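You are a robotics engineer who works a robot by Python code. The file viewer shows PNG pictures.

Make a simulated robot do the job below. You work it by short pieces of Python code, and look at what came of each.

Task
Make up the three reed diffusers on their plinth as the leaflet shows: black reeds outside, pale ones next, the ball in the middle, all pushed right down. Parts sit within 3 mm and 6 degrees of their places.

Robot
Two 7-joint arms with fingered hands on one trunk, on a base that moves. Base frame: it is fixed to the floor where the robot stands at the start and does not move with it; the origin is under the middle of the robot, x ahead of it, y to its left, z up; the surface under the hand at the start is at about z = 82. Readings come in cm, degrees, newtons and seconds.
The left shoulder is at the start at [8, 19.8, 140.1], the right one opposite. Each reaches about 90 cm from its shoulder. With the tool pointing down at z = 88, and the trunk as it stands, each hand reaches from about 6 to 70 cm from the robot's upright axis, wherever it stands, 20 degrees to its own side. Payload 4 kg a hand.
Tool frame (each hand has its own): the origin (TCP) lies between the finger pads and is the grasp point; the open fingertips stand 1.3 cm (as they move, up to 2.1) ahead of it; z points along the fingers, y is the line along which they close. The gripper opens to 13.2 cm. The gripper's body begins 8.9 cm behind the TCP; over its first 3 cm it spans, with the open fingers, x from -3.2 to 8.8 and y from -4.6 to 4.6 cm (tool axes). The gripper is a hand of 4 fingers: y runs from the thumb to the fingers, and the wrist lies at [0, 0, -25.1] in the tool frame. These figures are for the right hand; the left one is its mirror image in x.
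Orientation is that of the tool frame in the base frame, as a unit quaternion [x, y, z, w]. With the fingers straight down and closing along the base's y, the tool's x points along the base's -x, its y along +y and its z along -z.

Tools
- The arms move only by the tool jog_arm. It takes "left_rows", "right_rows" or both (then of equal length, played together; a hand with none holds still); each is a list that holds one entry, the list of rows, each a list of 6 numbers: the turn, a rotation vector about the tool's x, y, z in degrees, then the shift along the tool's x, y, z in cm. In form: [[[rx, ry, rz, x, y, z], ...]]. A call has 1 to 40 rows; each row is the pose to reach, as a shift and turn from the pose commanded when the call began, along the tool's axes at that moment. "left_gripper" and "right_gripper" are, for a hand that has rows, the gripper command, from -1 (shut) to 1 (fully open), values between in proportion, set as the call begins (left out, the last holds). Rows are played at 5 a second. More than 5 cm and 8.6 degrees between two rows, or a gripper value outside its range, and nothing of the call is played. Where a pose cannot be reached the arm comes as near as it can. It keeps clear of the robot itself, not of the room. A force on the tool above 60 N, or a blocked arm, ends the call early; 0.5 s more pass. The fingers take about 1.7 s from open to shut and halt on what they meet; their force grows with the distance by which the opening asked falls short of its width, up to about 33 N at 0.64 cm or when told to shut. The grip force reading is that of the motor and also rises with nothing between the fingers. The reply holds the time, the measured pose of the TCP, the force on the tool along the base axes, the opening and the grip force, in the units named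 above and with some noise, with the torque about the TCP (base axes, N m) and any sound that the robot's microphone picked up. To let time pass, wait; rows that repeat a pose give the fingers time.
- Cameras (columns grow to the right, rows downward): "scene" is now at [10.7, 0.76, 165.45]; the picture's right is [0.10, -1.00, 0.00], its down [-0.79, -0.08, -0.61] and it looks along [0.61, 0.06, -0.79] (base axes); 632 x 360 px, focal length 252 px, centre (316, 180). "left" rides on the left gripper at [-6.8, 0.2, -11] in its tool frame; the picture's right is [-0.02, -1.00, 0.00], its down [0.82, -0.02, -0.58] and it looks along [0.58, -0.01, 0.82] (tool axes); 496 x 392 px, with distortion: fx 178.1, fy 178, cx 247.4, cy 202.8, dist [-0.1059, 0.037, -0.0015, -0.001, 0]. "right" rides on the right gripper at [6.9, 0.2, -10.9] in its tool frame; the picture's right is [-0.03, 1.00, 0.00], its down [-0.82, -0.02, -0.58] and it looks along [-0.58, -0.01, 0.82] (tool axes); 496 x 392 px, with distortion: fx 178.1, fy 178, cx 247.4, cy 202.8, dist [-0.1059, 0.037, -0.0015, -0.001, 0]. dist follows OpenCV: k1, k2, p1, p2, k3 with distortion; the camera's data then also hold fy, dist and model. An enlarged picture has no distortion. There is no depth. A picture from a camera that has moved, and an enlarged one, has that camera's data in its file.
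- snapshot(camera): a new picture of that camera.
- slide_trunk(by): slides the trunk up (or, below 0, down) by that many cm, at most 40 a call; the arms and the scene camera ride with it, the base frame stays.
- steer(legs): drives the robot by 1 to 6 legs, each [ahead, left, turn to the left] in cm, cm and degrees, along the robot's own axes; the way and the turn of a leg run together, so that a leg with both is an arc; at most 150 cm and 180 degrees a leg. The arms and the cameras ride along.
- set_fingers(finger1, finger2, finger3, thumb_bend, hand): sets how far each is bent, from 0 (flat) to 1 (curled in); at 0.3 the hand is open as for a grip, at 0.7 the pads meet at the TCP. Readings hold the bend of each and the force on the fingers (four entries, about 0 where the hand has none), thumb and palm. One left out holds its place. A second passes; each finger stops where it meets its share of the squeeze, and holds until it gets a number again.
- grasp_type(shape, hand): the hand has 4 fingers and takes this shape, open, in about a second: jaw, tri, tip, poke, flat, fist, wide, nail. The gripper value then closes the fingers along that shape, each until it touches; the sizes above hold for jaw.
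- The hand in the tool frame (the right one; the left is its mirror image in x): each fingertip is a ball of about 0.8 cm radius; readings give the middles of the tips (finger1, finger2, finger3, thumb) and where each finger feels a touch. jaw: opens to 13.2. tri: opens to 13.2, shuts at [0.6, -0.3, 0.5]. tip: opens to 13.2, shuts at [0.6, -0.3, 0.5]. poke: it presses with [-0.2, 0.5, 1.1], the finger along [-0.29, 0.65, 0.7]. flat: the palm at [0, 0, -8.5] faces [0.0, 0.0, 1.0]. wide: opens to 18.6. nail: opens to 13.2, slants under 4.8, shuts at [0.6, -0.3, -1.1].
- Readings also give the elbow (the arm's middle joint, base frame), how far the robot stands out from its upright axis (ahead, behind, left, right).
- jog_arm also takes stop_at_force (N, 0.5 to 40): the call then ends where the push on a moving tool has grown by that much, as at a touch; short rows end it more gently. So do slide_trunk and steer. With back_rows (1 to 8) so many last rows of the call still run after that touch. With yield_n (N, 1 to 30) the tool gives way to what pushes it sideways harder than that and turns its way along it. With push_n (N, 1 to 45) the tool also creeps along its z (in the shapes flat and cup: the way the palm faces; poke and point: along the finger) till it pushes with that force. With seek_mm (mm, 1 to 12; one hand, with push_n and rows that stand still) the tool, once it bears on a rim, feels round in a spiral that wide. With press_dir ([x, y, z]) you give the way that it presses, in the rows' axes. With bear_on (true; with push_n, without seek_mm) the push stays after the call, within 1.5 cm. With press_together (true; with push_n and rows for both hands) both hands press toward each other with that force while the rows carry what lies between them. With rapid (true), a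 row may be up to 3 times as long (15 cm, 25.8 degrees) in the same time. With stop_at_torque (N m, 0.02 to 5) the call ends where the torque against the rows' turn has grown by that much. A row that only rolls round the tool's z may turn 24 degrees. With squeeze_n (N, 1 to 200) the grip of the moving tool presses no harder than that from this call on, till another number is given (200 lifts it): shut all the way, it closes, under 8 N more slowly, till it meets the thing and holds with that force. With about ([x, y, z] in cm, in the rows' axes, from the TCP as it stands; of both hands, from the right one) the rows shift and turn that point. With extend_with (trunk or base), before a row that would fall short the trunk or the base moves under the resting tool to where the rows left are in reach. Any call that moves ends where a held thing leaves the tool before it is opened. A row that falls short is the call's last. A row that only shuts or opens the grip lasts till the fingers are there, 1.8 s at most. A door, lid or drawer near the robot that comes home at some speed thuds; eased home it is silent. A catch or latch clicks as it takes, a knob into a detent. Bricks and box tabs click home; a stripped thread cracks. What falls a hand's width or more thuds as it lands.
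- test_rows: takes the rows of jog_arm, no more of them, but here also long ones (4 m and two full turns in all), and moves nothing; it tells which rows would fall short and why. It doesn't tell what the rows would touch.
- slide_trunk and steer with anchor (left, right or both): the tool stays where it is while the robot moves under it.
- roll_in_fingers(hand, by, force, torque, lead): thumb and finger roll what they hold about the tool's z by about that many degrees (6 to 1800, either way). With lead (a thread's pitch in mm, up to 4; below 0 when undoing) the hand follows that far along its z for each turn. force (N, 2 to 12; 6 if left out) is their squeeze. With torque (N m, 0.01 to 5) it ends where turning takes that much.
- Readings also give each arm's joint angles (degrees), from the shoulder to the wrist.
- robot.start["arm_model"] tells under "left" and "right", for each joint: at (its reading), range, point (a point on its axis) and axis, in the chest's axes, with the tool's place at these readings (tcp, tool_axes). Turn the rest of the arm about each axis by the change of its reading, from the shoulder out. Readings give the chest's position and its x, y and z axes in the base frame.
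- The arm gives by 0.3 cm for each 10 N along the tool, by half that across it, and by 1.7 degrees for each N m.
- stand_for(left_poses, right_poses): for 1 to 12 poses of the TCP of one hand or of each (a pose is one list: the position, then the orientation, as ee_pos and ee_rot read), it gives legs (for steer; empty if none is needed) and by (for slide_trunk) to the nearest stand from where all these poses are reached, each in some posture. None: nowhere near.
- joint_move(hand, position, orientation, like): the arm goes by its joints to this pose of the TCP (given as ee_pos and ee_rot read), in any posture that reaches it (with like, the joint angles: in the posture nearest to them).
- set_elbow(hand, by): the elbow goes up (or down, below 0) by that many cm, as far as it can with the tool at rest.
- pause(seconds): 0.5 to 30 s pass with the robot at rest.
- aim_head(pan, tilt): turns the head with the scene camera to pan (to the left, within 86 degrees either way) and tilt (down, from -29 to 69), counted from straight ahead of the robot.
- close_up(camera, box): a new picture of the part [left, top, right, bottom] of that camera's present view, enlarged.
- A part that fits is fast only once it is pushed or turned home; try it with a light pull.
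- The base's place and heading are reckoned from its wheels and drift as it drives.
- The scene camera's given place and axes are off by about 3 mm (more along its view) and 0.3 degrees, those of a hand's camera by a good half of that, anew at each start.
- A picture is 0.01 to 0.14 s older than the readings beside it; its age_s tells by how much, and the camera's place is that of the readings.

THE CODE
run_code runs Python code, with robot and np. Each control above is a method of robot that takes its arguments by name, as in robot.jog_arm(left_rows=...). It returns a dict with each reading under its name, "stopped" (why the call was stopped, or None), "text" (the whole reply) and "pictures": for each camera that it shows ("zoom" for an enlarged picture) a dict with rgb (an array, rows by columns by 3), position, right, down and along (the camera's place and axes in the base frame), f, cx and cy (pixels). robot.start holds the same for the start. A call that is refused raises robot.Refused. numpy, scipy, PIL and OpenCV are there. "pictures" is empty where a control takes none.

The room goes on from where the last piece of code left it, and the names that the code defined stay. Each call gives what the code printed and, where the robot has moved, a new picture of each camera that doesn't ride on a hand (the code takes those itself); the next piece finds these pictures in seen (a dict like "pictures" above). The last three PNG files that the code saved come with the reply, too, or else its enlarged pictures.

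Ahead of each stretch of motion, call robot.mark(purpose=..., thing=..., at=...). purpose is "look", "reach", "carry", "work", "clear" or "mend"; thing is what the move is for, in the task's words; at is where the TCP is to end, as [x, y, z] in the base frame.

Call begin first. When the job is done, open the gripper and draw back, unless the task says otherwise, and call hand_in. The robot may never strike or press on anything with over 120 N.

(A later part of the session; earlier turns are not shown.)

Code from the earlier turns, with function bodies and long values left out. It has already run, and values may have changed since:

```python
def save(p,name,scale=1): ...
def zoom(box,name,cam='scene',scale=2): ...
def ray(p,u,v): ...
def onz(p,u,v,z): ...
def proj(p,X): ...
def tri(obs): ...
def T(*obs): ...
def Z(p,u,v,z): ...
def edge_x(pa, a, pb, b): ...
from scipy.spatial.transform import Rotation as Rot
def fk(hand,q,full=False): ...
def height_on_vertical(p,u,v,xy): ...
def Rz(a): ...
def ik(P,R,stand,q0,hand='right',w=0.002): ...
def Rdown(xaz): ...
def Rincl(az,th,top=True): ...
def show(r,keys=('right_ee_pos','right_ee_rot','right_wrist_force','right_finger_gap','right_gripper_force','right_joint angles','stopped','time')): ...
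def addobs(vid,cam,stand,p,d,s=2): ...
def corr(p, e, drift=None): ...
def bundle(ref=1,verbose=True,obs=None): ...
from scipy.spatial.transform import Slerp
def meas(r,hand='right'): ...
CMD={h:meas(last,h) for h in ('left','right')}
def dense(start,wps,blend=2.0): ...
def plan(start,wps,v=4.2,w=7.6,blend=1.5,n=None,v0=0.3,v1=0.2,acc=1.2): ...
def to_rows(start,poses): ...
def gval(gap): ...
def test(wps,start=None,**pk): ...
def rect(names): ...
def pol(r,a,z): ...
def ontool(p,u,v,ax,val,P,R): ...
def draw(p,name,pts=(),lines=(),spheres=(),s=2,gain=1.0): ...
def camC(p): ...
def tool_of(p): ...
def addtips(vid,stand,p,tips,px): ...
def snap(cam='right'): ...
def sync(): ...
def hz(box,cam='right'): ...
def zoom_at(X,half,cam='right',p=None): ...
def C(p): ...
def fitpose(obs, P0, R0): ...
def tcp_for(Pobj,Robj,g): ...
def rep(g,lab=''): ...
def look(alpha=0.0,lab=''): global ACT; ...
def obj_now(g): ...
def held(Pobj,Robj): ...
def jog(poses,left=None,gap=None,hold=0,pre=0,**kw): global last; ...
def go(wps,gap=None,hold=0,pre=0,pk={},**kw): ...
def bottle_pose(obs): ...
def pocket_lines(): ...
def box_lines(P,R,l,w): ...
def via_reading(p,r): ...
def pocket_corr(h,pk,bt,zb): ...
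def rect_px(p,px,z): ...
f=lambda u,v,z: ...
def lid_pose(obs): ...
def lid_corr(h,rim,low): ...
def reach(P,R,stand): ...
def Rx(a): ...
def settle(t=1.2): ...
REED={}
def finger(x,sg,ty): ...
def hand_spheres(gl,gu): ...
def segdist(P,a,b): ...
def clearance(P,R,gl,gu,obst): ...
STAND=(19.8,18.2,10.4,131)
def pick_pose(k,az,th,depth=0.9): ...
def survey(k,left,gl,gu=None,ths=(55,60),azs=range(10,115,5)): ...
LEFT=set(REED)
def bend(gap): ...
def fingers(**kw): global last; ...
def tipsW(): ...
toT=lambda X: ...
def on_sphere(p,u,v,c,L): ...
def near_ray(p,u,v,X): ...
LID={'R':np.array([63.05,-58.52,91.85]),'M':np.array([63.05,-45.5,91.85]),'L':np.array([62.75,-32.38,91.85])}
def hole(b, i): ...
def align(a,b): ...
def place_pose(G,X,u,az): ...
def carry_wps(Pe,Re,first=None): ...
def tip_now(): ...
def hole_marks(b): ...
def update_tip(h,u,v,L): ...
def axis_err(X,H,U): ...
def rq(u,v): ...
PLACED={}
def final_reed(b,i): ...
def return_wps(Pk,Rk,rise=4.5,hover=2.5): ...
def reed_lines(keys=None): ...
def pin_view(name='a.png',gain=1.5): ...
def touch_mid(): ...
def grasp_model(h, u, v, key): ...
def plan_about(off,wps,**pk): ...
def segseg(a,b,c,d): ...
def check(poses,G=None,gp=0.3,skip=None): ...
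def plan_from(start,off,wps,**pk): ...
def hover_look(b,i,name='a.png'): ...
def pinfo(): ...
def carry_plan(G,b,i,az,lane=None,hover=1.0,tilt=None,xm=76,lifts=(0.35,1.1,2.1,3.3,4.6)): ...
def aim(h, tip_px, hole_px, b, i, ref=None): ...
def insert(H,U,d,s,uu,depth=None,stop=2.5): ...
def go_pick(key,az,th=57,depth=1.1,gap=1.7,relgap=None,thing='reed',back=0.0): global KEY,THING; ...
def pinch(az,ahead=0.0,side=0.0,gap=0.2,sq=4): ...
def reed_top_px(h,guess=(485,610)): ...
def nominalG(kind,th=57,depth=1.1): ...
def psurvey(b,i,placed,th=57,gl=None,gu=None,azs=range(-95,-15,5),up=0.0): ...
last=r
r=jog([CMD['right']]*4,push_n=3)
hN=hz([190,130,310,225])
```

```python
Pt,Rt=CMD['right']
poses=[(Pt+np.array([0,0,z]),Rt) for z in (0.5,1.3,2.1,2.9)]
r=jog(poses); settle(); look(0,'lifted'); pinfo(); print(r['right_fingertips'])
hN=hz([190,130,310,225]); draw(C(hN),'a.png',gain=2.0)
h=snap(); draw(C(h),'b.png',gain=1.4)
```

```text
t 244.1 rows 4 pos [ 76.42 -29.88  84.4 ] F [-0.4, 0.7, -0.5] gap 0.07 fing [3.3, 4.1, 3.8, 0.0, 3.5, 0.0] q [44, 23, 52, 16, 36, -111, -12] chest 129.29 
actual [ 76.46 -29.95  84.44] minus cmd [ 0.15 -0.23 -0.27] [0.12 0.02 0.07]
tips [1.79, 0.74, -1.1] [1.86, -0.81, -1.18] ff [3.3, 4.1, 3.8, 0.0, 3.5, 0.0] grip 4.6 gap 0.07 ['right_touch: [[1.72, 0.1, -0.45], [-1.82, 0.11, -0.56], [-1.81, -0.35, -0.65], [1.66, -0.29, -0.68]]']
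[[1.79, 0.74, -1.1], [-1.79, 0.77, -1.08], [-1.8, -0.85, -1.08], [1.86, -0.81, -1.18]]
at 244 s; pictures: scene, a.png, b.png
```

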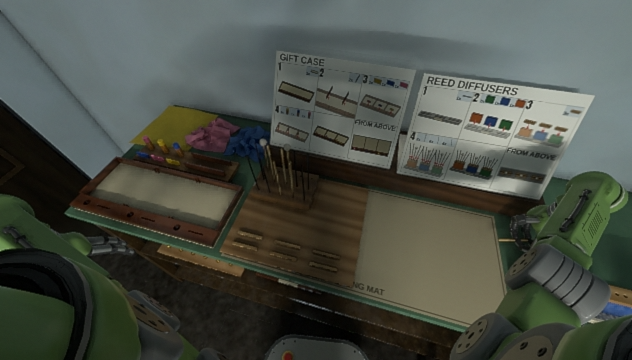

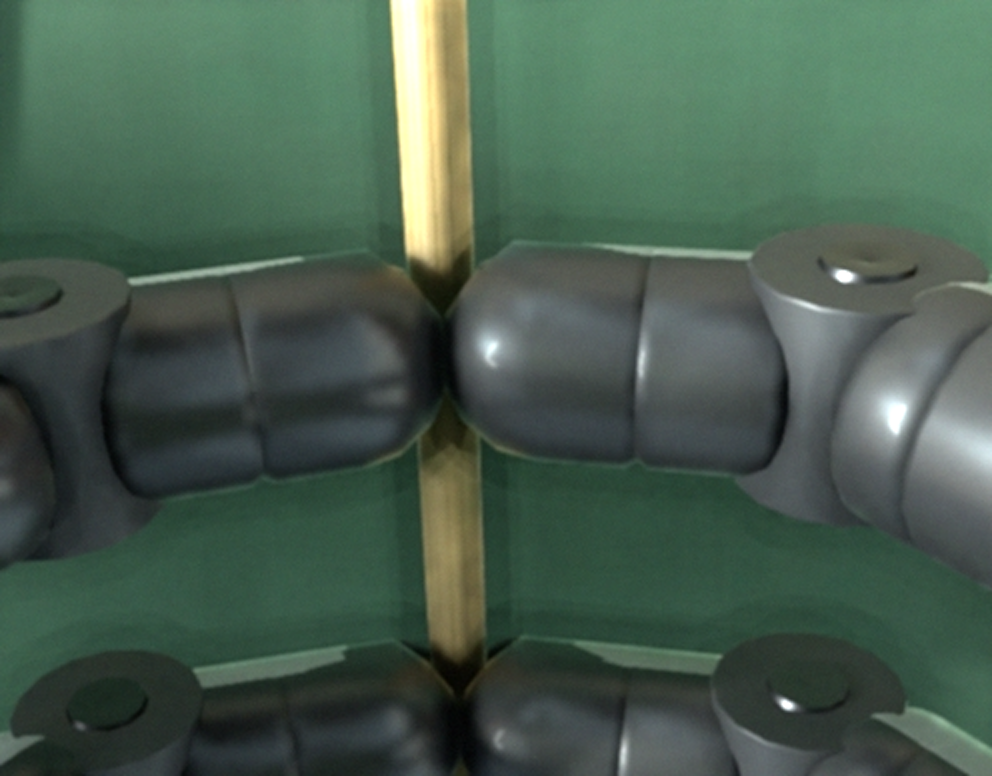

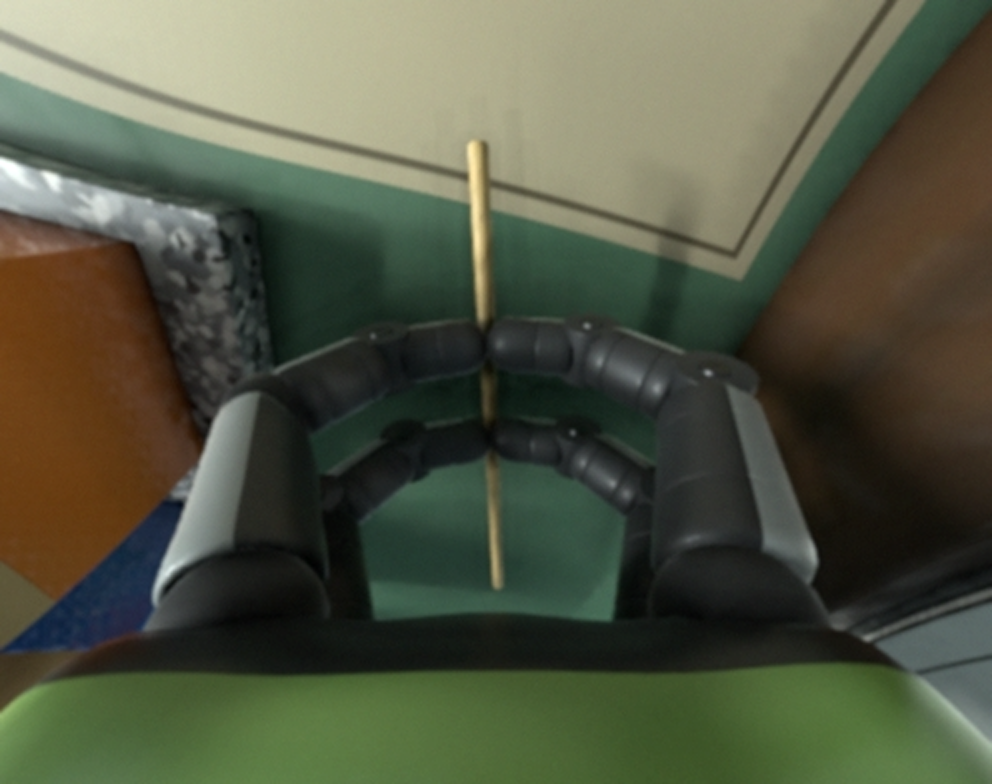

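```python
hA=hz([219,55,259,86.6]); draw(C(hA),'a.png',gain=1.2,s=1)
hB=hz([228,278,268,309.6]); draw(C(hB),'b.png',gain=1.8,s=1)
def in_tool(p,u,v,zt):
    P,R=tool_of(p); o,d=ray(C(p),u/2,v/2); o=R.T@(o-P); d=R.T@d; return o+d*(zt-o[2])/d[2]
for zt in (-0.7,-0.5,-0.3):
    A=in_tool(h,478,142,zt); B=in_tool(h,497,589,zt); print(zt,A,B,np.linalg.norm(A-B))
```

```text
-0.7 [ 6.91 -0.2  -0.7 ] [-13.48  -0.2   -0.7 ] 20.39246435912981
-0.5 [ 6.92 -0.2  -0.5 ] [-13.88  -0.21  -0.5 ] 20.79489496121028
-0.3 [ 6.93 -0.21 -0.3 ] [-14.27  -0.21  -0.3 ] 21.19732556329075
at 244 s; pictures: a.png, b.png
```

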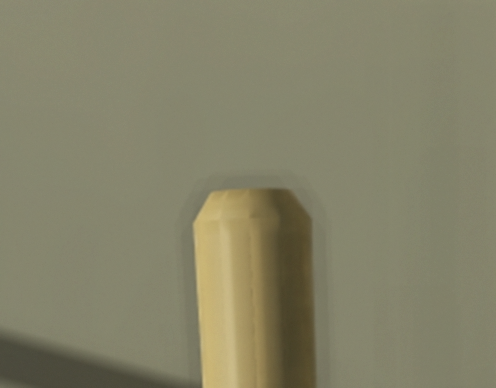

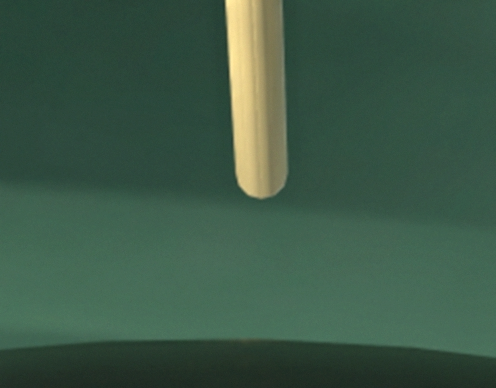

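```python
top=in_tool(hA,252*2,190*2,-0.5); tip=in_tool(hB,261*2,182*2,-0.68); print(top,tip,np.linalg.norm(top-tip), hA['f'],hB['f'], 0.5*hA['f']/120,0.5*hB['f']/52)
G=dict(top=top,tip=tip,L=float(np.linalg.norm(top-tip))); THING='pale reed that fell on the bench'
H,U=hole('L',1); R0=Rincl(-8,0,True); uT=(top-tip)/G['L']; Re=align(R0@uT,U)@R0; Pe=H+U*1.0-Re@tip
Pt,Rt=CMD['right']; sl=Slerp([0,1],Rot.from_matrix([Rt,Re])); Rm=lambda t: sl(t).as_matrix()
wps=[(Pt+[0,0,4.5],Rm(0.03)),(np.array([74,-30,100.]),Rm(0.42)),(np.array([67.5,-29.3,107.5]),Rm(0.9)),(Pe+[0.6,0,1.1],Re),(Pe,Re)]
poses=plan(CMD['right'],wps,blend=1.0,v=3.2,w=6.5,acc=0.8)
q=np.array(last['right_joint angles'])
for P,R in poses:
    q,er=ik(P,R,STAND,q); print(np.round(P,1),'tip',np.round(P+R@tip,1),'wrist',np.round(P-25.1*R[:,2]),np.round(q).astype(int),round(er,2))
check(poses,G)
```

```text
[ 6.95 -0.19 -0.5 ] [-13.19  -0.12  -0.68] 20.139509703341425 1922.5 2006.3 8.010416666666666 19.291346153846153
[ 76.3 -29.7  85.4] tip [ 79.5 -42.5  86. ] wrist [ 76. -30. 110.] [  44   23   50   17   35 -109  -13] 0.0
[ 76.3 -29.7  86.8] tip [ 79.3 -42.6  87.3] wrist [ 76. -30. 112.] [  44   22   53   16   37 -111  -11] 0.0
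[ 76.3 -29.7  89. ] tip [ 78.9 -42.7  89.2] wrist [ 75. -31. 114.] [  45   21   57   16   41 -114   -9] 0.0
[ 76.  -29.8  90.5] tip [ 77.8 -42.8  90.2] wrist [ 73. -32. 115.] [  48   19   62   15   46 -116   -7] 0.0
[ 75.7 -29.8  91.9] tip [ 76.7 -42.9  90.8] wrist [ 71. -33. 116.] [  50   16   66   15   51 -116   -4] 0.0
[ 75.5 -29.8  93.2] tip [ 75.6 -42.9  91.3] wrist [ 69. -35. 117.] [  53   14   70   14   56 -116   -2] 0.0
[ 75.2 -29.9  94.5] tip [ 74.6 -42.8  91.8] wrist [ 67. -36. 118.] [  55   11   74   14   61 -116    0] 0.0
[ 74.9 -29.9  95.8] tip [ 73.6 -42.6  92.3] wrist [ 65. -36. 118.] [  57    8   77   14   66 -116    3] 0.0
[ 74.6 -29.9  97.2] tip [ 72.7 -42.2  92.8] wrist [ 63. -37. 118.] [  60    5   80   14   70 -115    5] 0.0
[ 74.3 -30.   98.5] tip [ 71.9 -41.8  93.2] wrist [ 61. -38. 119.] [  62    2   84   14   74 -114    7] 0.0
[ 74.  -30.   99.8] tip [ 71.2 -41.3  93.7] wrist [ 59. -38. 118.] [  64   -1   87   15   78 -113    9] 0.0
[ 73.4 -29.9 100.7] tip [ 70.2 -40.7  93.7] wrist [ 57. -38. 118.] [  66   -6   90   16   82 -111   10] 0.0
[ 72.8 -29.9 101.4] tip [ 69.3 -39.9  93.6] wrist [ 55. -38. 117.] [  68  -11   92   18   85 -109   11] 0.0
[ 72.1 -29.8 102.2] tip [ 68.5 -39.1  93.5] wrist [ 53. -37. 116.] [  70  -16   93   23   89 -107   13] 0.0
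[ 71.5 -29.7 102.9] tip [ 67.8 -38.2  93.5] wrist [ 51. -37. 115.] [  72  -21   93   28   92 -105   15] 0.0
[ 70.8 -29.7 103.7] tip [ 67.2 -37.3  93.5] wrist [ 49. -36. 114.] [  74  -26   93   33   95 -102   16] 0.0
[ 70.2 -29.6 104.4] tip [ 66.7 -36.4  93.6] wrist [ 47. -35. 113.] [ 75 -31  93  37  97 -99  17] 0.0
[ 69.5 -29.5 105.2] tip [ 66.3 -35.4  93.8] wrist [ 46. -34. 113.] [ 77 -36  93  42 100 -96  18] 0.0
[ 68.9 -29.4 105.9] tip [ 66.  -34.4  94. ] wrist [ 45. -32. 112.] [ 78 -41  93  46 102 -92  18] 0.0
[ 68.2 -29.4 106.7] tip [ 65.8 -33.4  94.3] wrist [ 44. -31. 111.] [ 79 -46  93  50 104 -88  18] 0.0
[ 67.5 -29.3 107.3] tip [ 65.6 -32.4  94.6] wrist [ 43. -30. 110.] [ 79 -50  93  53 106 -83  18] 0.0
[ 66.3 -29.4 107.4] tip [ 64.8 -31.7  94.4] wrist [ 41. -28. 109.] [ 81 -55  92  56 108 -81  17] 0.0
[ 65.1 -29.4 107.2] tip [ 64.1 -31.2  94.2] wrist [ 40. -27. 108.] [ 82 -58  92  58 111 -79  16] 0.0
[ 64.2 -29.5 107. ] tip [ 63.5 -30.8  93.9] wrist [ 39. -26. 107.] [ 83 -60  91  59 113 -78  15] 0.0
[ 63.5 -29.5 106.4] tip [ 63.  -30.7  93.2] wrist [ 39. -26. 106.] [ 84 -60  90  59 114 -78  15] 0.0
[ 63.2 -29.5 106. ] tip [ 62.7 -30.6  92.8] wrist [ 38. -26. 105.] [ 85 -60  90  59 114 -79  14] 0.0
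26 rows; hand (9,) reed (9,) every row is in reach
at 244 s; pictures: scene
```

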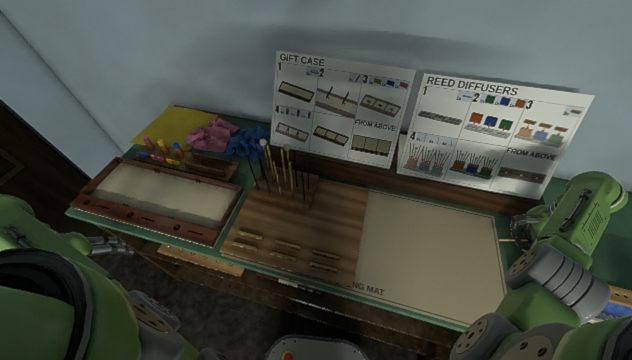

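```python
robot.mark(purpose='carry',thing=THING,at=Pe.tolist())
r=jog(poses,hold=1); settle(); look(0,'over'); pinfo()
H,U=hole('L',1); hh=zoom_at((tip_now()+H)/2,22); draw(C(hh),'a.png',gain=1.4,pts=[tip_now(),H])
hs=zoom_at(H+[0,0,1],24,'scene'); draw(C(hs),'b.png',gain=1.4,pts=[tip_now(),H])
h=snap(); draw(C(h),'c.png',gain=1.3,s=1)
```

```text
t 250.6 rows 27 pos [ 63.42 -29.56 105.48] F [-0.8, -0.1, -0.1] gap 0.08 fing [3.0, 3.9, 4.8, 0.0, 2.5, 0.1] q [85, -62, 92, 59, 114, -78, 16] chest 129.26 
actual [ 63.2  -29.59 105.66] minus cmd [-0.05 -0.1  -0.34] [ 0.33 -0.13 -0.23]
tips [1.8, 0.58, -1.11] [1.85, -0.88, -1.11] ff [3.0, 3.9, 4.8, 0.0, 2.5, 0.1] grip 5.4 gap 0.08 ['right_touch: [[1.5, 0.09, -0.43], [-1.99, 0.07, -0.53], [-1.75, -0.28, -0.51], [1.94, -0.42, -0.65]]']
at 251 s; pictures: scene, a.png, b.png, c.png
```

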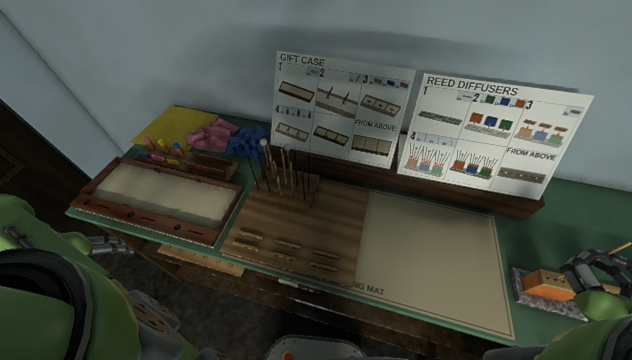

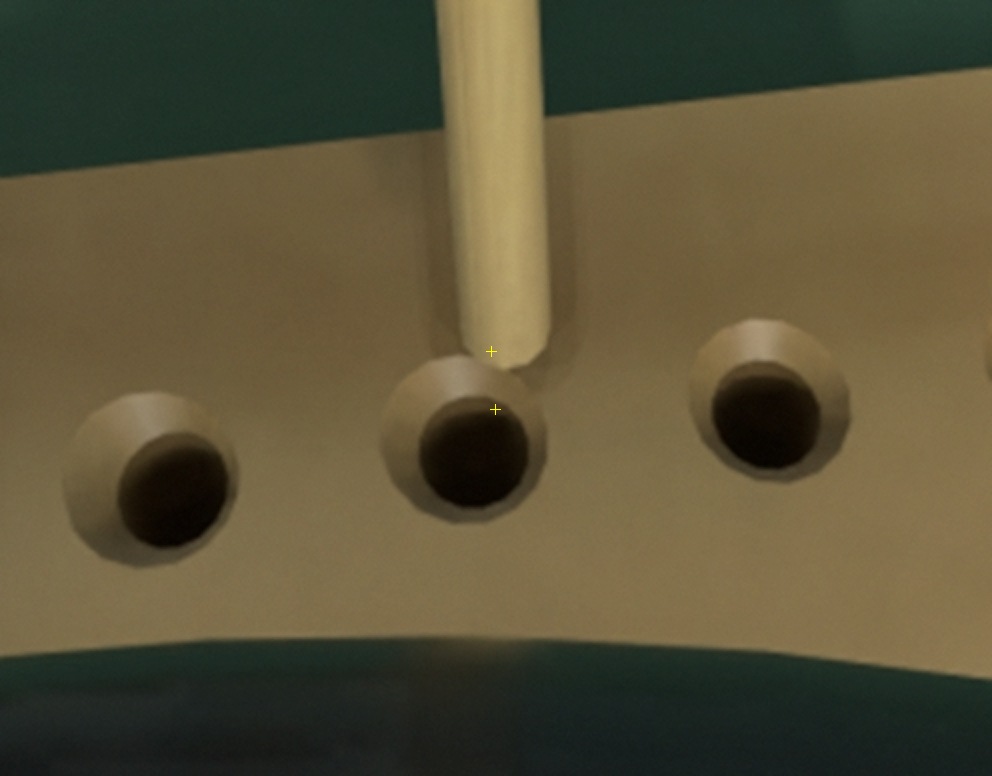

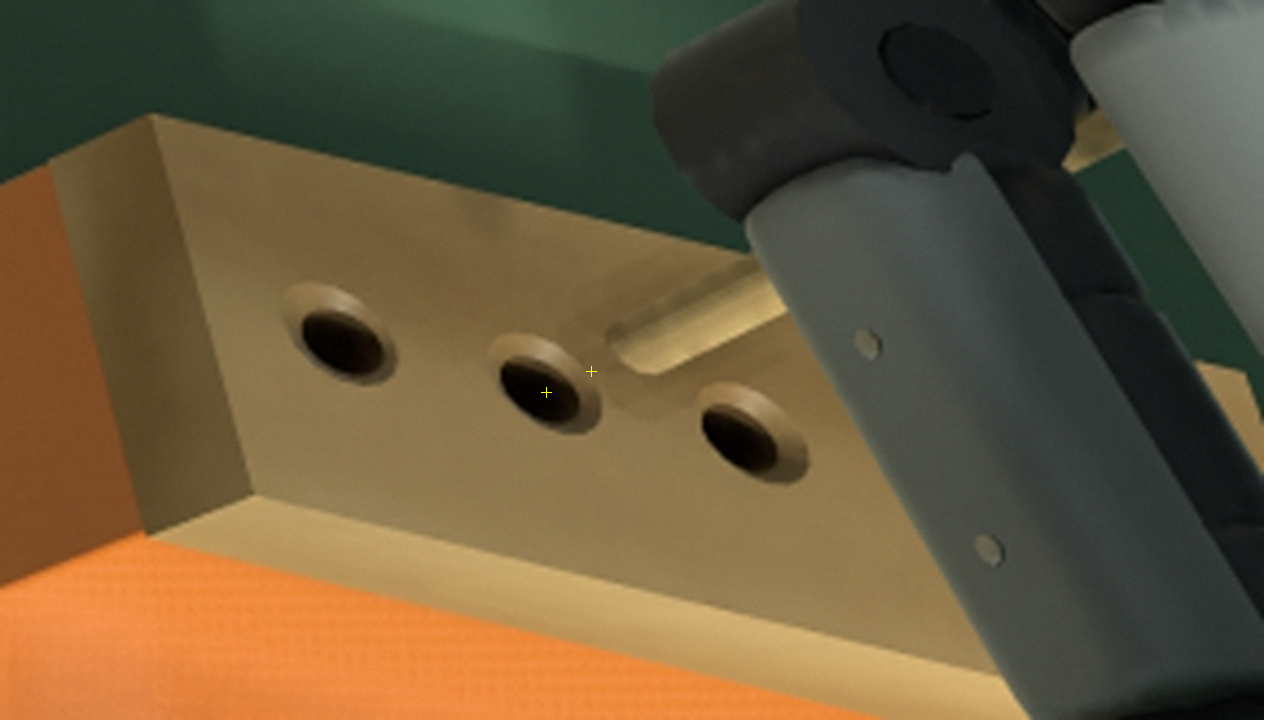

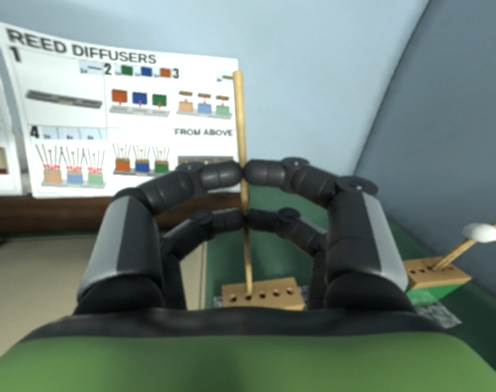

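```python
Xt,e1=T((C(hh),507,343),(C(hs),626,353)); Xh,e2=T((C(hh),464,438),(C(hs),546,384)); print(Xt,e1,Xh,e2,Xt-Xh)
print('model tip',tip_now(), 'in tool',ACT[1].T@(Xt-ACT[0]))
Hh=Xh-np.array([0,0.07,0]); d,s=axis_err(Xt,Hh,U); print(d,s)
for u,v in ((151,479),(464,438),(769,400)): print(Z(C(hh),u,v,91.85),Z(C(hh),u,v,Xh[2]))
uu=ACT[1]@(G['top']-G['tip'])/G['L']; print(np.degrees(np.cross(uu,U)))
```

```text
[ 62.69 -30.7   92.82] [0.1 0.1] [ 62.57 -30.5   92.11] [0.09 0.09] [ 0.12 -0.2   0.71]
model tip [ 62.71 -30.65  92.5 ] in tool [-12.88  -0.04  -0.68]
[-0.12  0.2  -0.02] 0.688715746013054
[ 62.57 -28.82  91.85] [ 62.43 -28.81  92.11]
[ 62.6  -30.53  91.85] [ 62.46 -30.49  92.11]
[ 62.62 -32.25  91.85] [ 62.48 -32.19  92.11]
[-0.33  0.1  -0.01]
at 251 s; pictures: none, as the robot has not moved
```

```python
LID['L']=np.array([62.65,-32.27,91.85])
H,U=hole('L',1)
Pt,Rt=CMD['right']; test([(Pt-U*9.9,Rt)])
hd=insert(H,U,np.array([-0.12,0.19,-0.02]),0.7,uu,depth=9.1,stop=3.0)
h=snap(); draw(C(h),'b.png',gain=1.3)
```

```text
6 every row is in reach
right fingertips at the last pose, as now bent (base frame): [[62.2, -30.9, 97.6], [62.2, -31.3, 94.0], [62.4, -29.9, 93.9], [62.4, -29.4, 97.4]]
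t 256.3 rows 26 pos [ 63.27 -30.44  96.55] F [1.6, -0.7, 0.8] gap 0.11 fing [2.8, 4.9, 6.0, 0.0, 2.6, 0.0] q [86, -49, 79, 49, 119, -80, 4] chest 129.25 STOP stopped in row 26 (right hand): the force on the tool changed by as much as was asked; the
actual [ 63.22 -30.44  96.42] minus cmd [ 0.06 -0.21  0.02] [ 0.64 -0.25 -0.25]
tip now [ 62.73 -31.51  83.27] top [ 62.66 -29.51 103.31] reading dz 0.13
tips [1.8, 0.58, -1.11] [1.85, -0.88, -1.11] ff [2.8, 4.9, 6.0, 0.0, 2.6, 0.0] grip 4.8 gap 0.11 ['right_touch: [[1.84, 0.11, -0.4], [-2.07, 0.08, -0.52], [-1.65, -0.25, -0.57], [1.91, -0.38, -0.6]]']
at 256 s; pictures: scene, a.png, b.png
```

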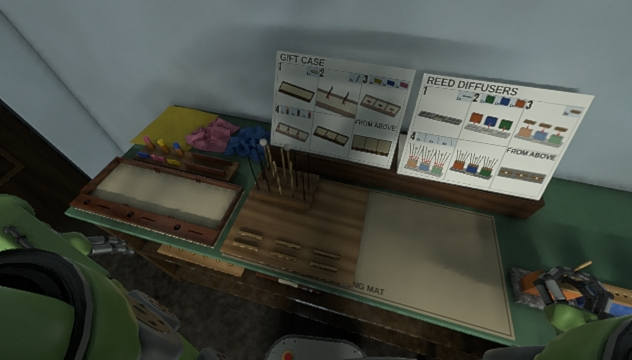

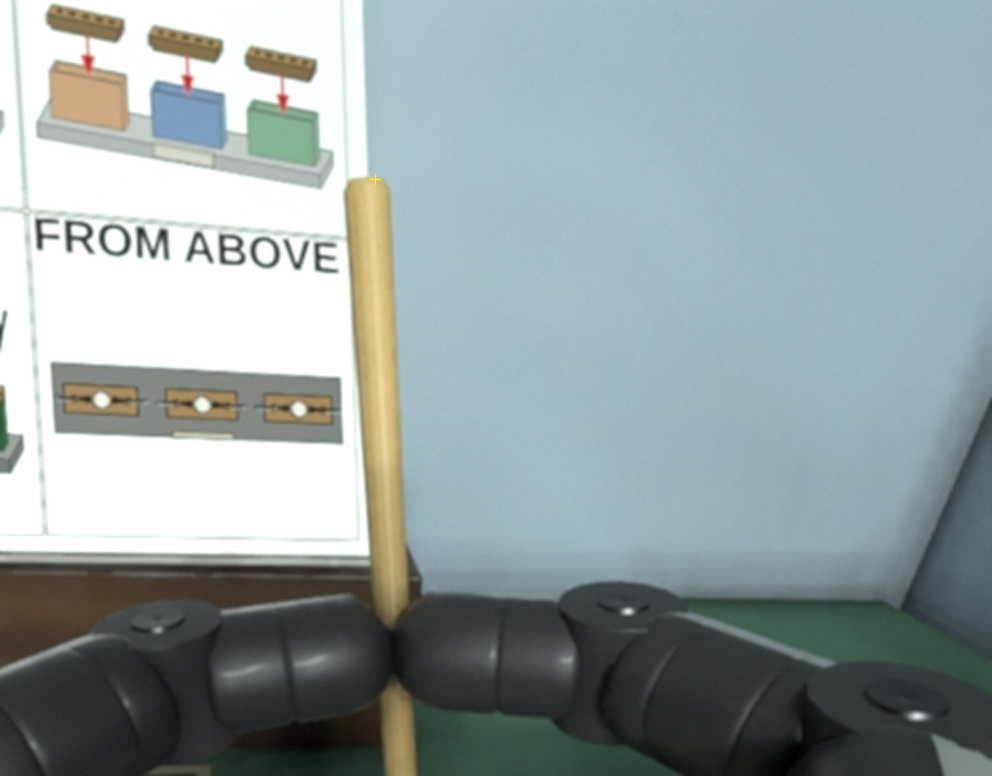

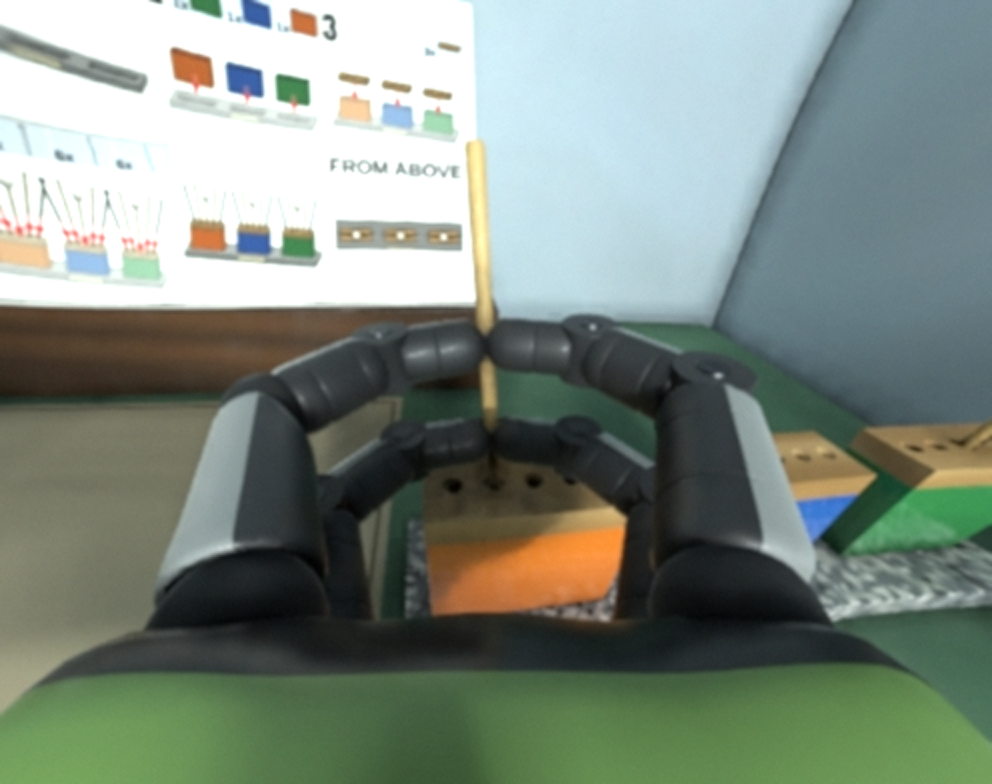

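```python
z0=ACT[0][2]
r=jog([CMD['right']]*6,push_n=3,press_dir=[-1,0,0]); print(r.get('right_mean force')); settle(); look(0,'pressed'); pinfo()
print('tip now',tip_now(),'top',ACT[0]+ACT[1]@G['top'],'dz',ACT[0][2]-z0)
h=hz([160,35,370,201]); draw(C(h),'a.png',gain=1.0,pts=[ACT[0]+ACT[1]@G['top']])
```

```text
t 257.6 rows 6 pos [ 63.29 -30.43  96.53] F [0.6, 1.2, 2.4] gap 0.1 fing [2.8, 4.6, 6.1, 0.0, 2.7, 0.0] q [85, -49, 78, 49, 119, -80, 4] chest 129.26 
[0.45, 0.29, 2.6]
actual [ 63.29 -30.34  96.51] minus cmd [0. 0. 0.] [0. 0. 0.]
tips [1.8, 0.58, -1.11] [1.85, -0.88, -1.11] ff [2.8, 4.6, 6.1, 0.0, 2.7, 0.0] grip 4.5 gap 0.1 ['right_touch: [[1.77, 0.1, -0.49], [-1.92, 0.21, -0.54], [-1.73, -0.3, -0.53], [1.89, -0.27, -0.62]]']
tip now [ 62.81 -31.48  83.36] top [ 62.73 -29.38 103.39] dz 0.08830711025147764
at 258 s; pictures: scene, a.png
```

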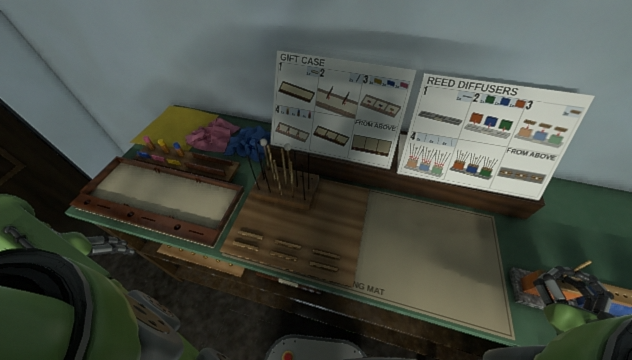

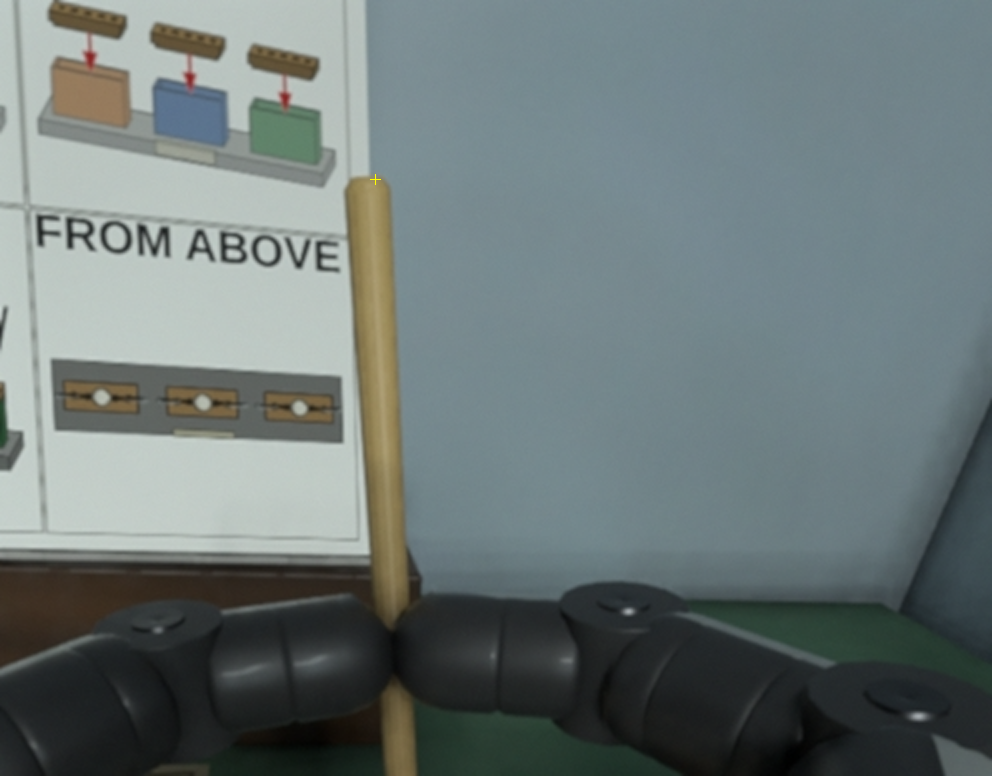

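```python
PLACED[('L',1)]=final_reed('L',1)
h=hz([230,135,420,285]); draw(C(h),'a.png',gain=2.0); hF=h
h=hz([75,135,265,285]); draw(C(h),'b.png',gain=2.0); hT=h
print(last['right_elbow'])
```

```text
[31.16, 1.31, 105.17]
at 258 s; pictures: a.png, b.png
```

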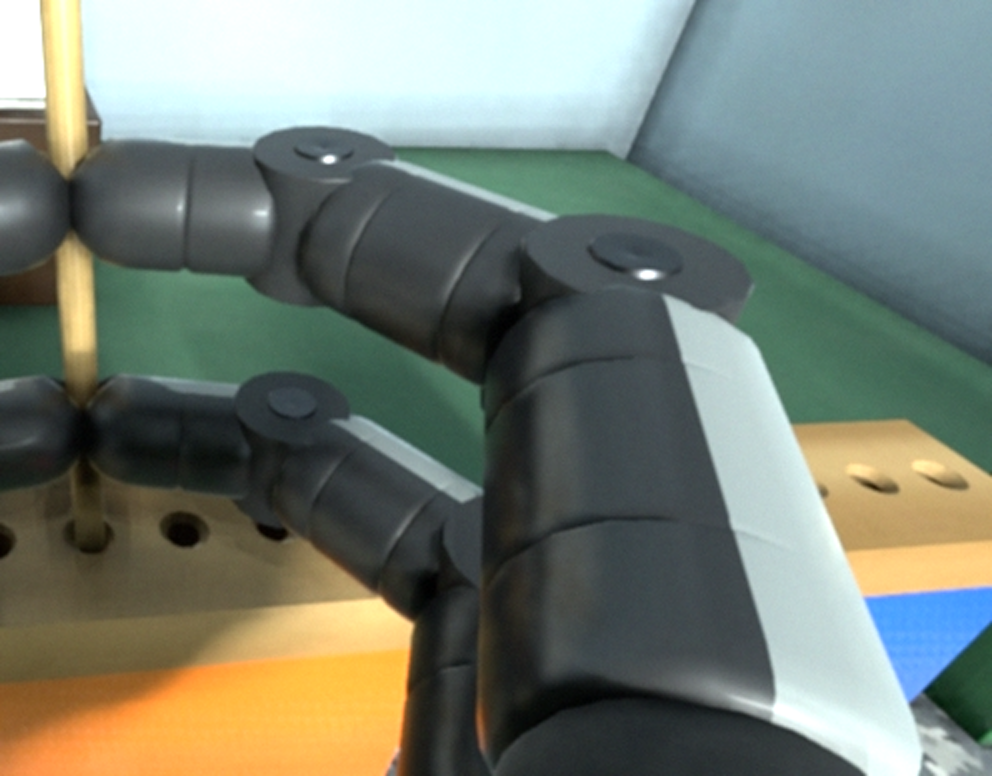

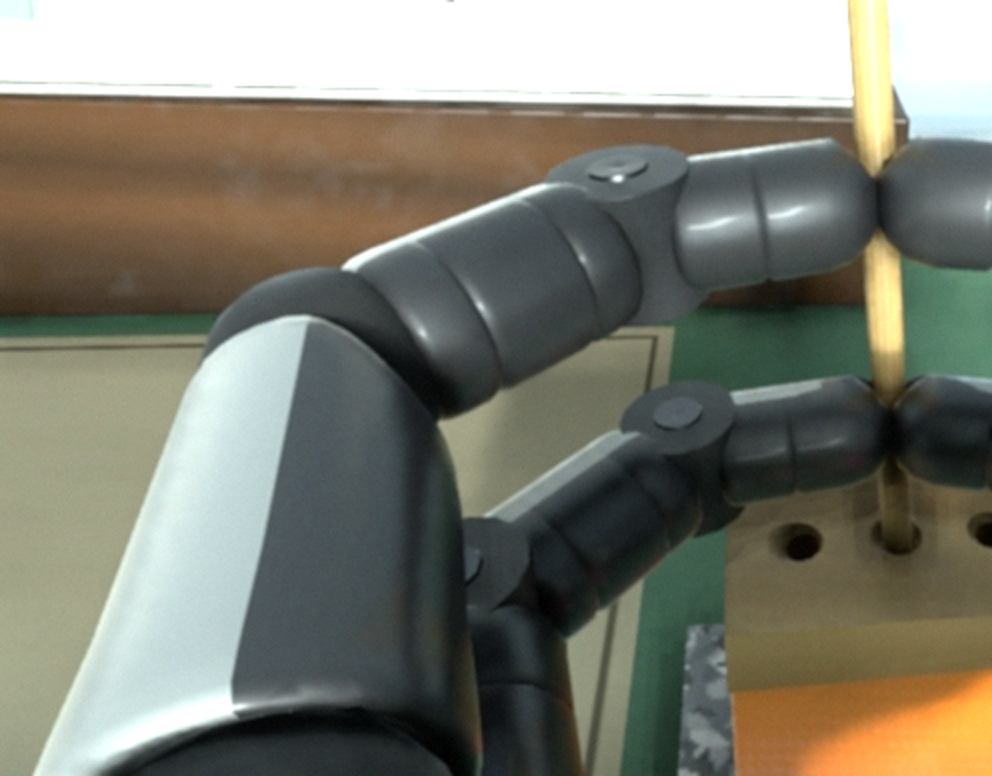

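```python
def in_toolx(p,u,v,xt):
    P,R=tool_of(p); o,d=ray(C(p),u/2,v/2); o=R.T@(o-P); d=R.T@d; return o+d*(xt-o[0])/d[0]
for dx in (0.8,0.95):
    print(dx,'DIP',in_toolx(hF,323,152,1.8+dx),in_toolx(hF,292,403,-1.8+dx),in_toolx(hT,617,170,1.8+dx),in_toolx(hT,678,413,-1.8+dx))
    print('edges',in_toolx(hF,253,152,1.8+dx),in_toolx(hF,395,156,1.8+dx),in_toolx(hF,320,127,1.8+dx),in_toolx(hF,290,372,-1.8+dx))
for dx in (0.95,1.1):
    print(dx,'PIP',in_toolx(hF,636,253,1.8+dx),in_toolx(hT,460,568,-1.8+dx),'edges',in_toolx(hF,522,253,1.8+dx),in_toolx(hF,752,275,1.8+dx))
print('tip',in_toolx(hF,137,205,1.8),in_toolx(hF,135,425,-1.8),in_toolx(hT,815,207,1.8))
print({k:(v if not isinstance(v,dict) else '...') for k,v in robot.start['arm_model'].items()})
for j in robot.start['arm_model']['right'].get('joints',[]): print(j)
```

```text
0.8 DIP [ 2.6   2.74 -1.61] [-1.    2.76 -1.7 ] [ 2.6  -3.09 -1.79] [-1.   -3.05 -1.72]
edges [ 2.6   1.95 -1.56] [ 2.6   3.51 -1.78] [ 2.6   2.88 -0.83] [-1.    2.87 -0.99]
0.95 DIP [ 2.75  2.63 -1.97] [-0.85  2.71 -1.88] [ 2.75 -2.97 -2.15] [-0.85 -2.98 -1.9 ]
edges [ 2.75  1.88 -1.92] [ 2.75  3.37 -2.13] [ 2.75  2.77 -1.22] [-0.85  2.82 -1.19]
0.95 PIP [ 2.75  4.78 -4.38] [-0.85 -4.84 -4.52] edges [ 2.75  3.82 -4.33] [ 2.75  5.51 -4.79]
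1.1 PIP [ 2.9   4.59 -4.64] [-0.7  -4.74 -4.65] edges [ 2.9   3.67 -4.6 ] [ 2.9   5.29 -5.04]
tip [ 1.8   0.63 -1.2 ] [-1.8   0.63 -1.15] [ 1.8  -0.97 -1.2 ]
{'left': '...', 'right': '...'}
at 258 s; pictures: none, as the robot has not moved
```

```python
finger_tip=finger
def finger_nail(x,sg,ty):
    e=ty-0.8
    return [(np.array([x,sg*ty,-1.1]),0.8),(np.array([x,sg*(2.9+e),-1.65]),0.87),(np.array([x,sg*(4.8+0.55*e),-4.45-0.2*e]),1.1),(np.array([x,sg*3.4,-9.5]),1.3)]
finger=finger_nail
LR=20.0; LB=16.15; FLOOR=83.5
for k in list(PLACED): PLACED[k]=final_reed(*k)
def Rlev(u,az):
    h=np.array([np.cos(np.radians(az)),np.sin(np.radians(az)),0]); z=h-np.array([0,0,(h@u)/u[2]]); z/=np.linalg.norm(z); return np.stack([u,np.cross(z,u),z],1)
def npick(k,az,d=14.3,zt=-0.68):
    o=REED[k]; u=o['top']-o['base']; u=u/np.linalg.norm(u); L=LB if o['kind']=='O' else LR
    R=Rlev(u,az); return o['top']-u*(L-d)-R[:,2]*zt,R
def nplace(b,i,az,s,d=14.3,back=0.0):
    H,U=hole(b,i); Ub=U-np.tan(np.radians(back))*np.array([np.cos(np.radians(az)),np.sin(np.radians(az)),0]); Ub/=np.linalg.norm(Ub)
    R=Rlev(Ub,az); return H+Ub*(s+d)+R[:,2]*0.5,R
ST=(19.9,18.05,10.4,129.3)
SEQ=[((0,4),35,'L',2,-25),((0,3),30,'R',1,-45),((1,4),45,'R',2,-40),((1,3),60,'M',-2,-35),((0,2),40,'M',-1,-30),((1,2),60,'M',1,-20),((0,1),45,'M',2,-20),((0,0),50,'L',-2,-12),((1,1),40,'L',-1,-7),((2,2),45,'M',0,0)]
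left=set(LEFT); pl=dict(PLACED); qs=np.array(last['right_joint angles'])
for k,paz,b,i,az in SEQ:
    d=12.3 if i==0 else 14.3
    ob={j:REED[j] for j in left if j!=k}; out=[]
    for z_ in range(paz-15,paz+20,5):
        P,R=npick(k,z_,d); c=min(clearance(P-R[:,2]*t,R,1.6,1.6,ob)[0] for t in (0,1,2,4)); out.append('%d:%.1f/%.0f'%(z_,c,reach(P,R,ST)))
    P,R=npick(k,paz,d); q,er=ik(P,R,ST,np.array([20,-10,20,70,110,-60,0.])); print(k,' '.join(out),np.round(q).astype(int),round(er,2))
    left.discard(k); out=[]
    for z_ in range(az-15,az+20,5):
        c=min(clearance(*nplace(b,i,z_,s,d),0.05,0.05,pl)[0] for s in np.arange(0.5,-8.6,-0.5)); P,R=nplace(b,i,z_,-8.4,d); out.append('%d:%.1f/%.0f'%(z_,c,reach(P,R,ST)))
    q,er=ik(*nplace(b,i,az,-8.4,d),ST,qs); q1,er1=ik(*nplace(b,i,az,1,d),ST,qs)
    print('   ->',b,i,' '.join(out),np.round(q).astype(int),round(er,2),np.round(q1).astype(int),round(er1,2)); pl[(b,i)]=final_reed(b,i)
```

```text
(0, 4) 20:0.9/46 25:1.1/45 30:1.3/44 35:1.5/44 40:1.7/44 45:1.9/44 50:2.0/44 [-37 -32  51  74 108  15 -26] 0.0
   -> L 2 -40:1.0/39 -35:0.9/39 -30:0.8/39 -25:0.7/39 -20:0.5/40 -15:0.3/40 -10:0.2/41 [ 73 -64  72  69 127 -48 -25] 0.0 [ 70 -64  60 100 101 -40   2] 0.0
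(0, 3) 15:0.5/49 20:0.8/48 25:1.2/47 30:1.5/46 35:1.8/46 40:1.5/46 45:1.3/46 [-44 -18  35  79  98  30 -22] 0.0
   -> R 1 -60:0.8/52 -55:0.7/53 -50:0.6/53 -45:0.5/53 -40:0.4/54 -35:0.3/55 -30:0.1/56 [ 80 -10  57  35 124 -32 -23] 0.0 [ 80 -21  79  34 103 -28  -2] 0.0
(1, 4) 30:1.9/47 35:2.2/46 40:2.4/46 45:2.6/47 50:2.8/47 55:2.9/48 60:3.0/49 [-23 -25  48  67  91 -13   7] 0.0
   -> R 2 -55:1.3/53 -50:1.2/53 -45:1.1/53 -40:1.0/54 -35:0.9/54 -30:0.8/55 -25:0.6/56 [ 82 -11  56  35 130 -42 -28] 0.0 [ 81 -25  76  41 112 -36 -10] 0.0
(1, 3) 45:1.4/48 50:1.7/48 55:1.9/49 60:2.2/50 65:2.5/51 70:2.8/52 75:3.0/53 [-19 -10  35  69  91 -35  20] 0.0
   -> M -2 -50:0.8/45 -45:0.7/46 -40:0.6/46 -35:0.5/48 -30:0.4/49 -25:0.3/50 -20:0.1/52 [ 82 -27  82  30  98 -42  20] 0.0 [ 83 -27  93  29  84 -46  38] 0.0
(0, 2) 25:1.3/50 30:1.6/49 35:1.8/49 40:2.1/48 45:2.3/48 50:2.4/48 55:2.4/48 [-43 -16  38  71 102  16 -21] 0.0
   -> M -1 -45:1.1/45 -40:1.0/46 -35:0.9/47 -30:0.8/48 -25:0.6/49 -20:0.5/51 -15:0.3/52 [ 84 -28  77  34 106 -51  12] 0.0 [ 84 -32  91  35  95 -52  28] 0.0
(1, 2) 45:1.4/50 50:1.7/50 55:1.8/51 60:1.5/51 65:1.2/52 70:0.9/53 75:0.6/54 [-24  -5  33  65  93 -29  14] 0.0
   -> M 1 -35:2.5/46 -30:2.2/46 -25:1.9/47 -20:1.7/48 -15:1.4/50 -10:1.1/51 -5:0.9/52 [ 86 -28  72  38 116 -67   1] 0.0 [ 86 -39  87  46 108 -65  15] 0.0
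(0, 1) 30:1.7/52 35:1.9/51 40:2.1/51 45:2.3/50 50:2.5/50 55:2.7/50 60:2.4/50 [-43 -10  37  65 102  10 -18] 0.0
   -> M 2 -35:0.9/46 -30:0.8/46 -25:0.7/47 -20:0.5/48 -15:0.3/49 -10:0.2/50 -5:0.0/51 [ 85 -33  71  42 120 -66  -7] 0.0 [ 84 -47  87  53 111 -63   6] 0.0
(0, 0) 35:2.6/54 40:2.3/53 45:2.0/53 50:1.8/52 55:1.5/52 60:1.2/53 65:0.8/53 [-44  -4  37  58 101   5 -15] 0.0
   -> L -2 -27:-0.1/40 -22:0.4/41 -17:0.5/43 -12:0.4/45 -7:0.2/46 -2:0.1/48 3:-0.0/50 [ 87 -41  83  40 112 -76  26] 0.0 [ 88 -43  93  45 107 -78  40] 0.0
(1, 1) 25:1.3/54 30:1.6/53 35:1.2/53 40:1.0/52 45:0.7/52 50:0.5/52 55:0.1/53 [-40  -4  37  58 104  13 -20] 0.0
   -> L -1 -22:-0.7/41 -17:-0.3/42 -12:-0.1/43 -7:0.1/45 -2:-0.1/47 3:-0.3/48 8:-0.4/50 [ 88 -41  81  42 116 -84  21] 0.0 [ 88 -46  93  47 112 -84  35] 0.0
(2, 2) 30:4.0/54 35:4.4/54 40:4.7/54 45:5.0/54 50:5.2/54 55:5.5/55 60:5.8/55 [-29  -2  36  54  98  -6  -3] 0.0
   -> M 0 -15:-0.8/52 -10:-0.6/54 -5:-0.4/55 0:-0.2/57 5:-0.4/59 10:-0.5/61 15:-0.7/62 [ 91   4  51  23 122 -97  17] 0.0 [ 91  -4  67  27 119 -97  30] 0.0
at 258 s; pictures: none, as the robot has not moved
```

```python
UP=np.array([0,0,1.])
def azof(R): return np.degrees(np.arctan2(R[1,2],R[0,2]))
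def nreturn(Pk,Rk,stop=0.0):
    Pt,Rt=CMD['right']; a0=azof(Rt); a1=azof(Rk); wps=[(Pt-Rt[:,2]*2.5,Rt)]
    P1=Pt-Rt[:,2]*6.5; P1[0]=min(P1[0],58.5)
    if Pt[1]<-36: wps+=[(P1,Rlev(UP,a0)),(np.array([57.5,-26,98.]),Rlev(UP,-12))]
    else: wps+=[(np.array([60.5,Pt[1]+5.5,97.5]),Rlev(UP,a0*0.7))]
    wps+=[(np.array([69,3,98.]),Rlev(UP,0.45*a1)),(Pk-Rk[:,2]*8,Rk),(Pk-Rk[:,2]*3,Rk)]
    poses=plan(CMD['right'],wps,blend=1.0,v=4.4,v1=1.0); poses+=plan(poses[-1],[(Pk-Rk[:,2]*stop,Rk)],v=1.1,v0=1.0,acc=0.5)
    return poses
def showq(poses,q=None,every=2):
    q=np.array(last['right_joint angles']) if q is None else q
    for n,(P,R) in enumerate(poses):
        q,er=ik(P,R,ST,q)
        if n%every==0 or n==len(poses)-1: print(n,np.round(P,1),'az',round(azof(R)),'wrist',np.round(P-25.1*R[:,2]),np.round(q).astype(int),round(er,2))
    return q
Pk,Rk=npick((0,4),35); poses=nreturn(Pk,Rk,0.0); showq(poses)
keep=PLACED.pop(('L',1)); print(check(poses,None,1.6,(0,4))); PLACED[('L',1)]=keep
print(robot.test_rows(right_rows=[to_rows(CMD['right'],poses)])['text'])
```

```text
0 [ 62.5 -30.2  96.5] az -8 wrist [ 38. -27.  96.] [ 87 -50  79  50 120 -82   5] 0.0
2 [ 60.6 -26.3  97.2] az -6 wrist [ 36. -24.  97.] [ 90 -61  83  56 120 -87  11] 0.0
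4 [ 62.5 -18.3  97.6] az -1 wrist [ 37. -18.  98.] [ 82 -64  67  79 117 -84  16] 0.0
6 [ 65.  -10.3  97.8] az 6 wrist [ 40. -13.  98.] [ 66 -64  54  94 114 -72  13] 0.0
8 [67.4 -2.2 97.9] az 12 wrist [43. -7. 98.] [ 43 -64  48  99 110 -52   5] 0.0
10 [68.7  6.  97.9] az 18 wrist [45. -2. 98.] [ 17 -63  46 101 109 -29  -5] 0.0
12 [67.8 14.4 97.8] az 23 wrist [45.  4. 98.] [ -8 -57  38 106 109  -6 -16] 0.0
14 [67.  22.8 97.6] az 29 wrist [45. 11. 98.] [-27 -50  36 104 104  11 -20] 0.0
16 [66.2 30.5 97.4] az 34 wrist [45. 17. 98.] [-39 -44  40  96 105  19 -25] 0.0
18 [69.  34.3 97.2] az 35 wrist [48. 20. 98.] [-39 -37  44  87 109  18 -29] 0.0
20 [71.  35.6 97.2] az 35 wrist [50. 21. 98.] [-37 -33  46  81 111  16 -30] 0.0
22 [72.3 36.6 97.1] az 35 wrist [52. 22. 98.] [-37 -30  46  78 112  16 -31] 0.0
23 [72.6 36.8 97.1] az 35 wrist [52. 22. 98.] [-37 -30  46  77 113  16 -31] 0.0
24 rows; hand (np.float64(1.54), 23, "((0, 3), 'lo-1_0')") reed (9,) right hand would fall short: row 8, 9, 10, 11, 12, 13, 14, 15, 16, 17, 18, 19, 20, 21, 22, 23, 24 (row 8: the arm would meet the robot's body; short by 1.1 cm and 1.0 degrees; another posture of the arm reaches the last pose; with extend_with the robot looks for a place from which the rows are in reach)
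(np.float64(1.54), 9, False)
right hand would fall short: row 8, 9, 10, 11, 12, 13, 14, 15, 16, 17, 18, 19, 20, 21, 22, 23, 24 (row 8: the arm would meet the robot's body; short by 1.1 cm and 1.0 degrees; another posture of the arm reaches the last pose; with extend_with the robot looks for a place from which the rows are in reach)
right fingertips at the last pose, as now bent (base frame): [[72.1, 35.7, 98.6], [71.9, 35.5, 95.0], [71.1, 36.7, 94.9], [71.2, 36.9, 98.5]]
at 258 s; pictures: scene
```

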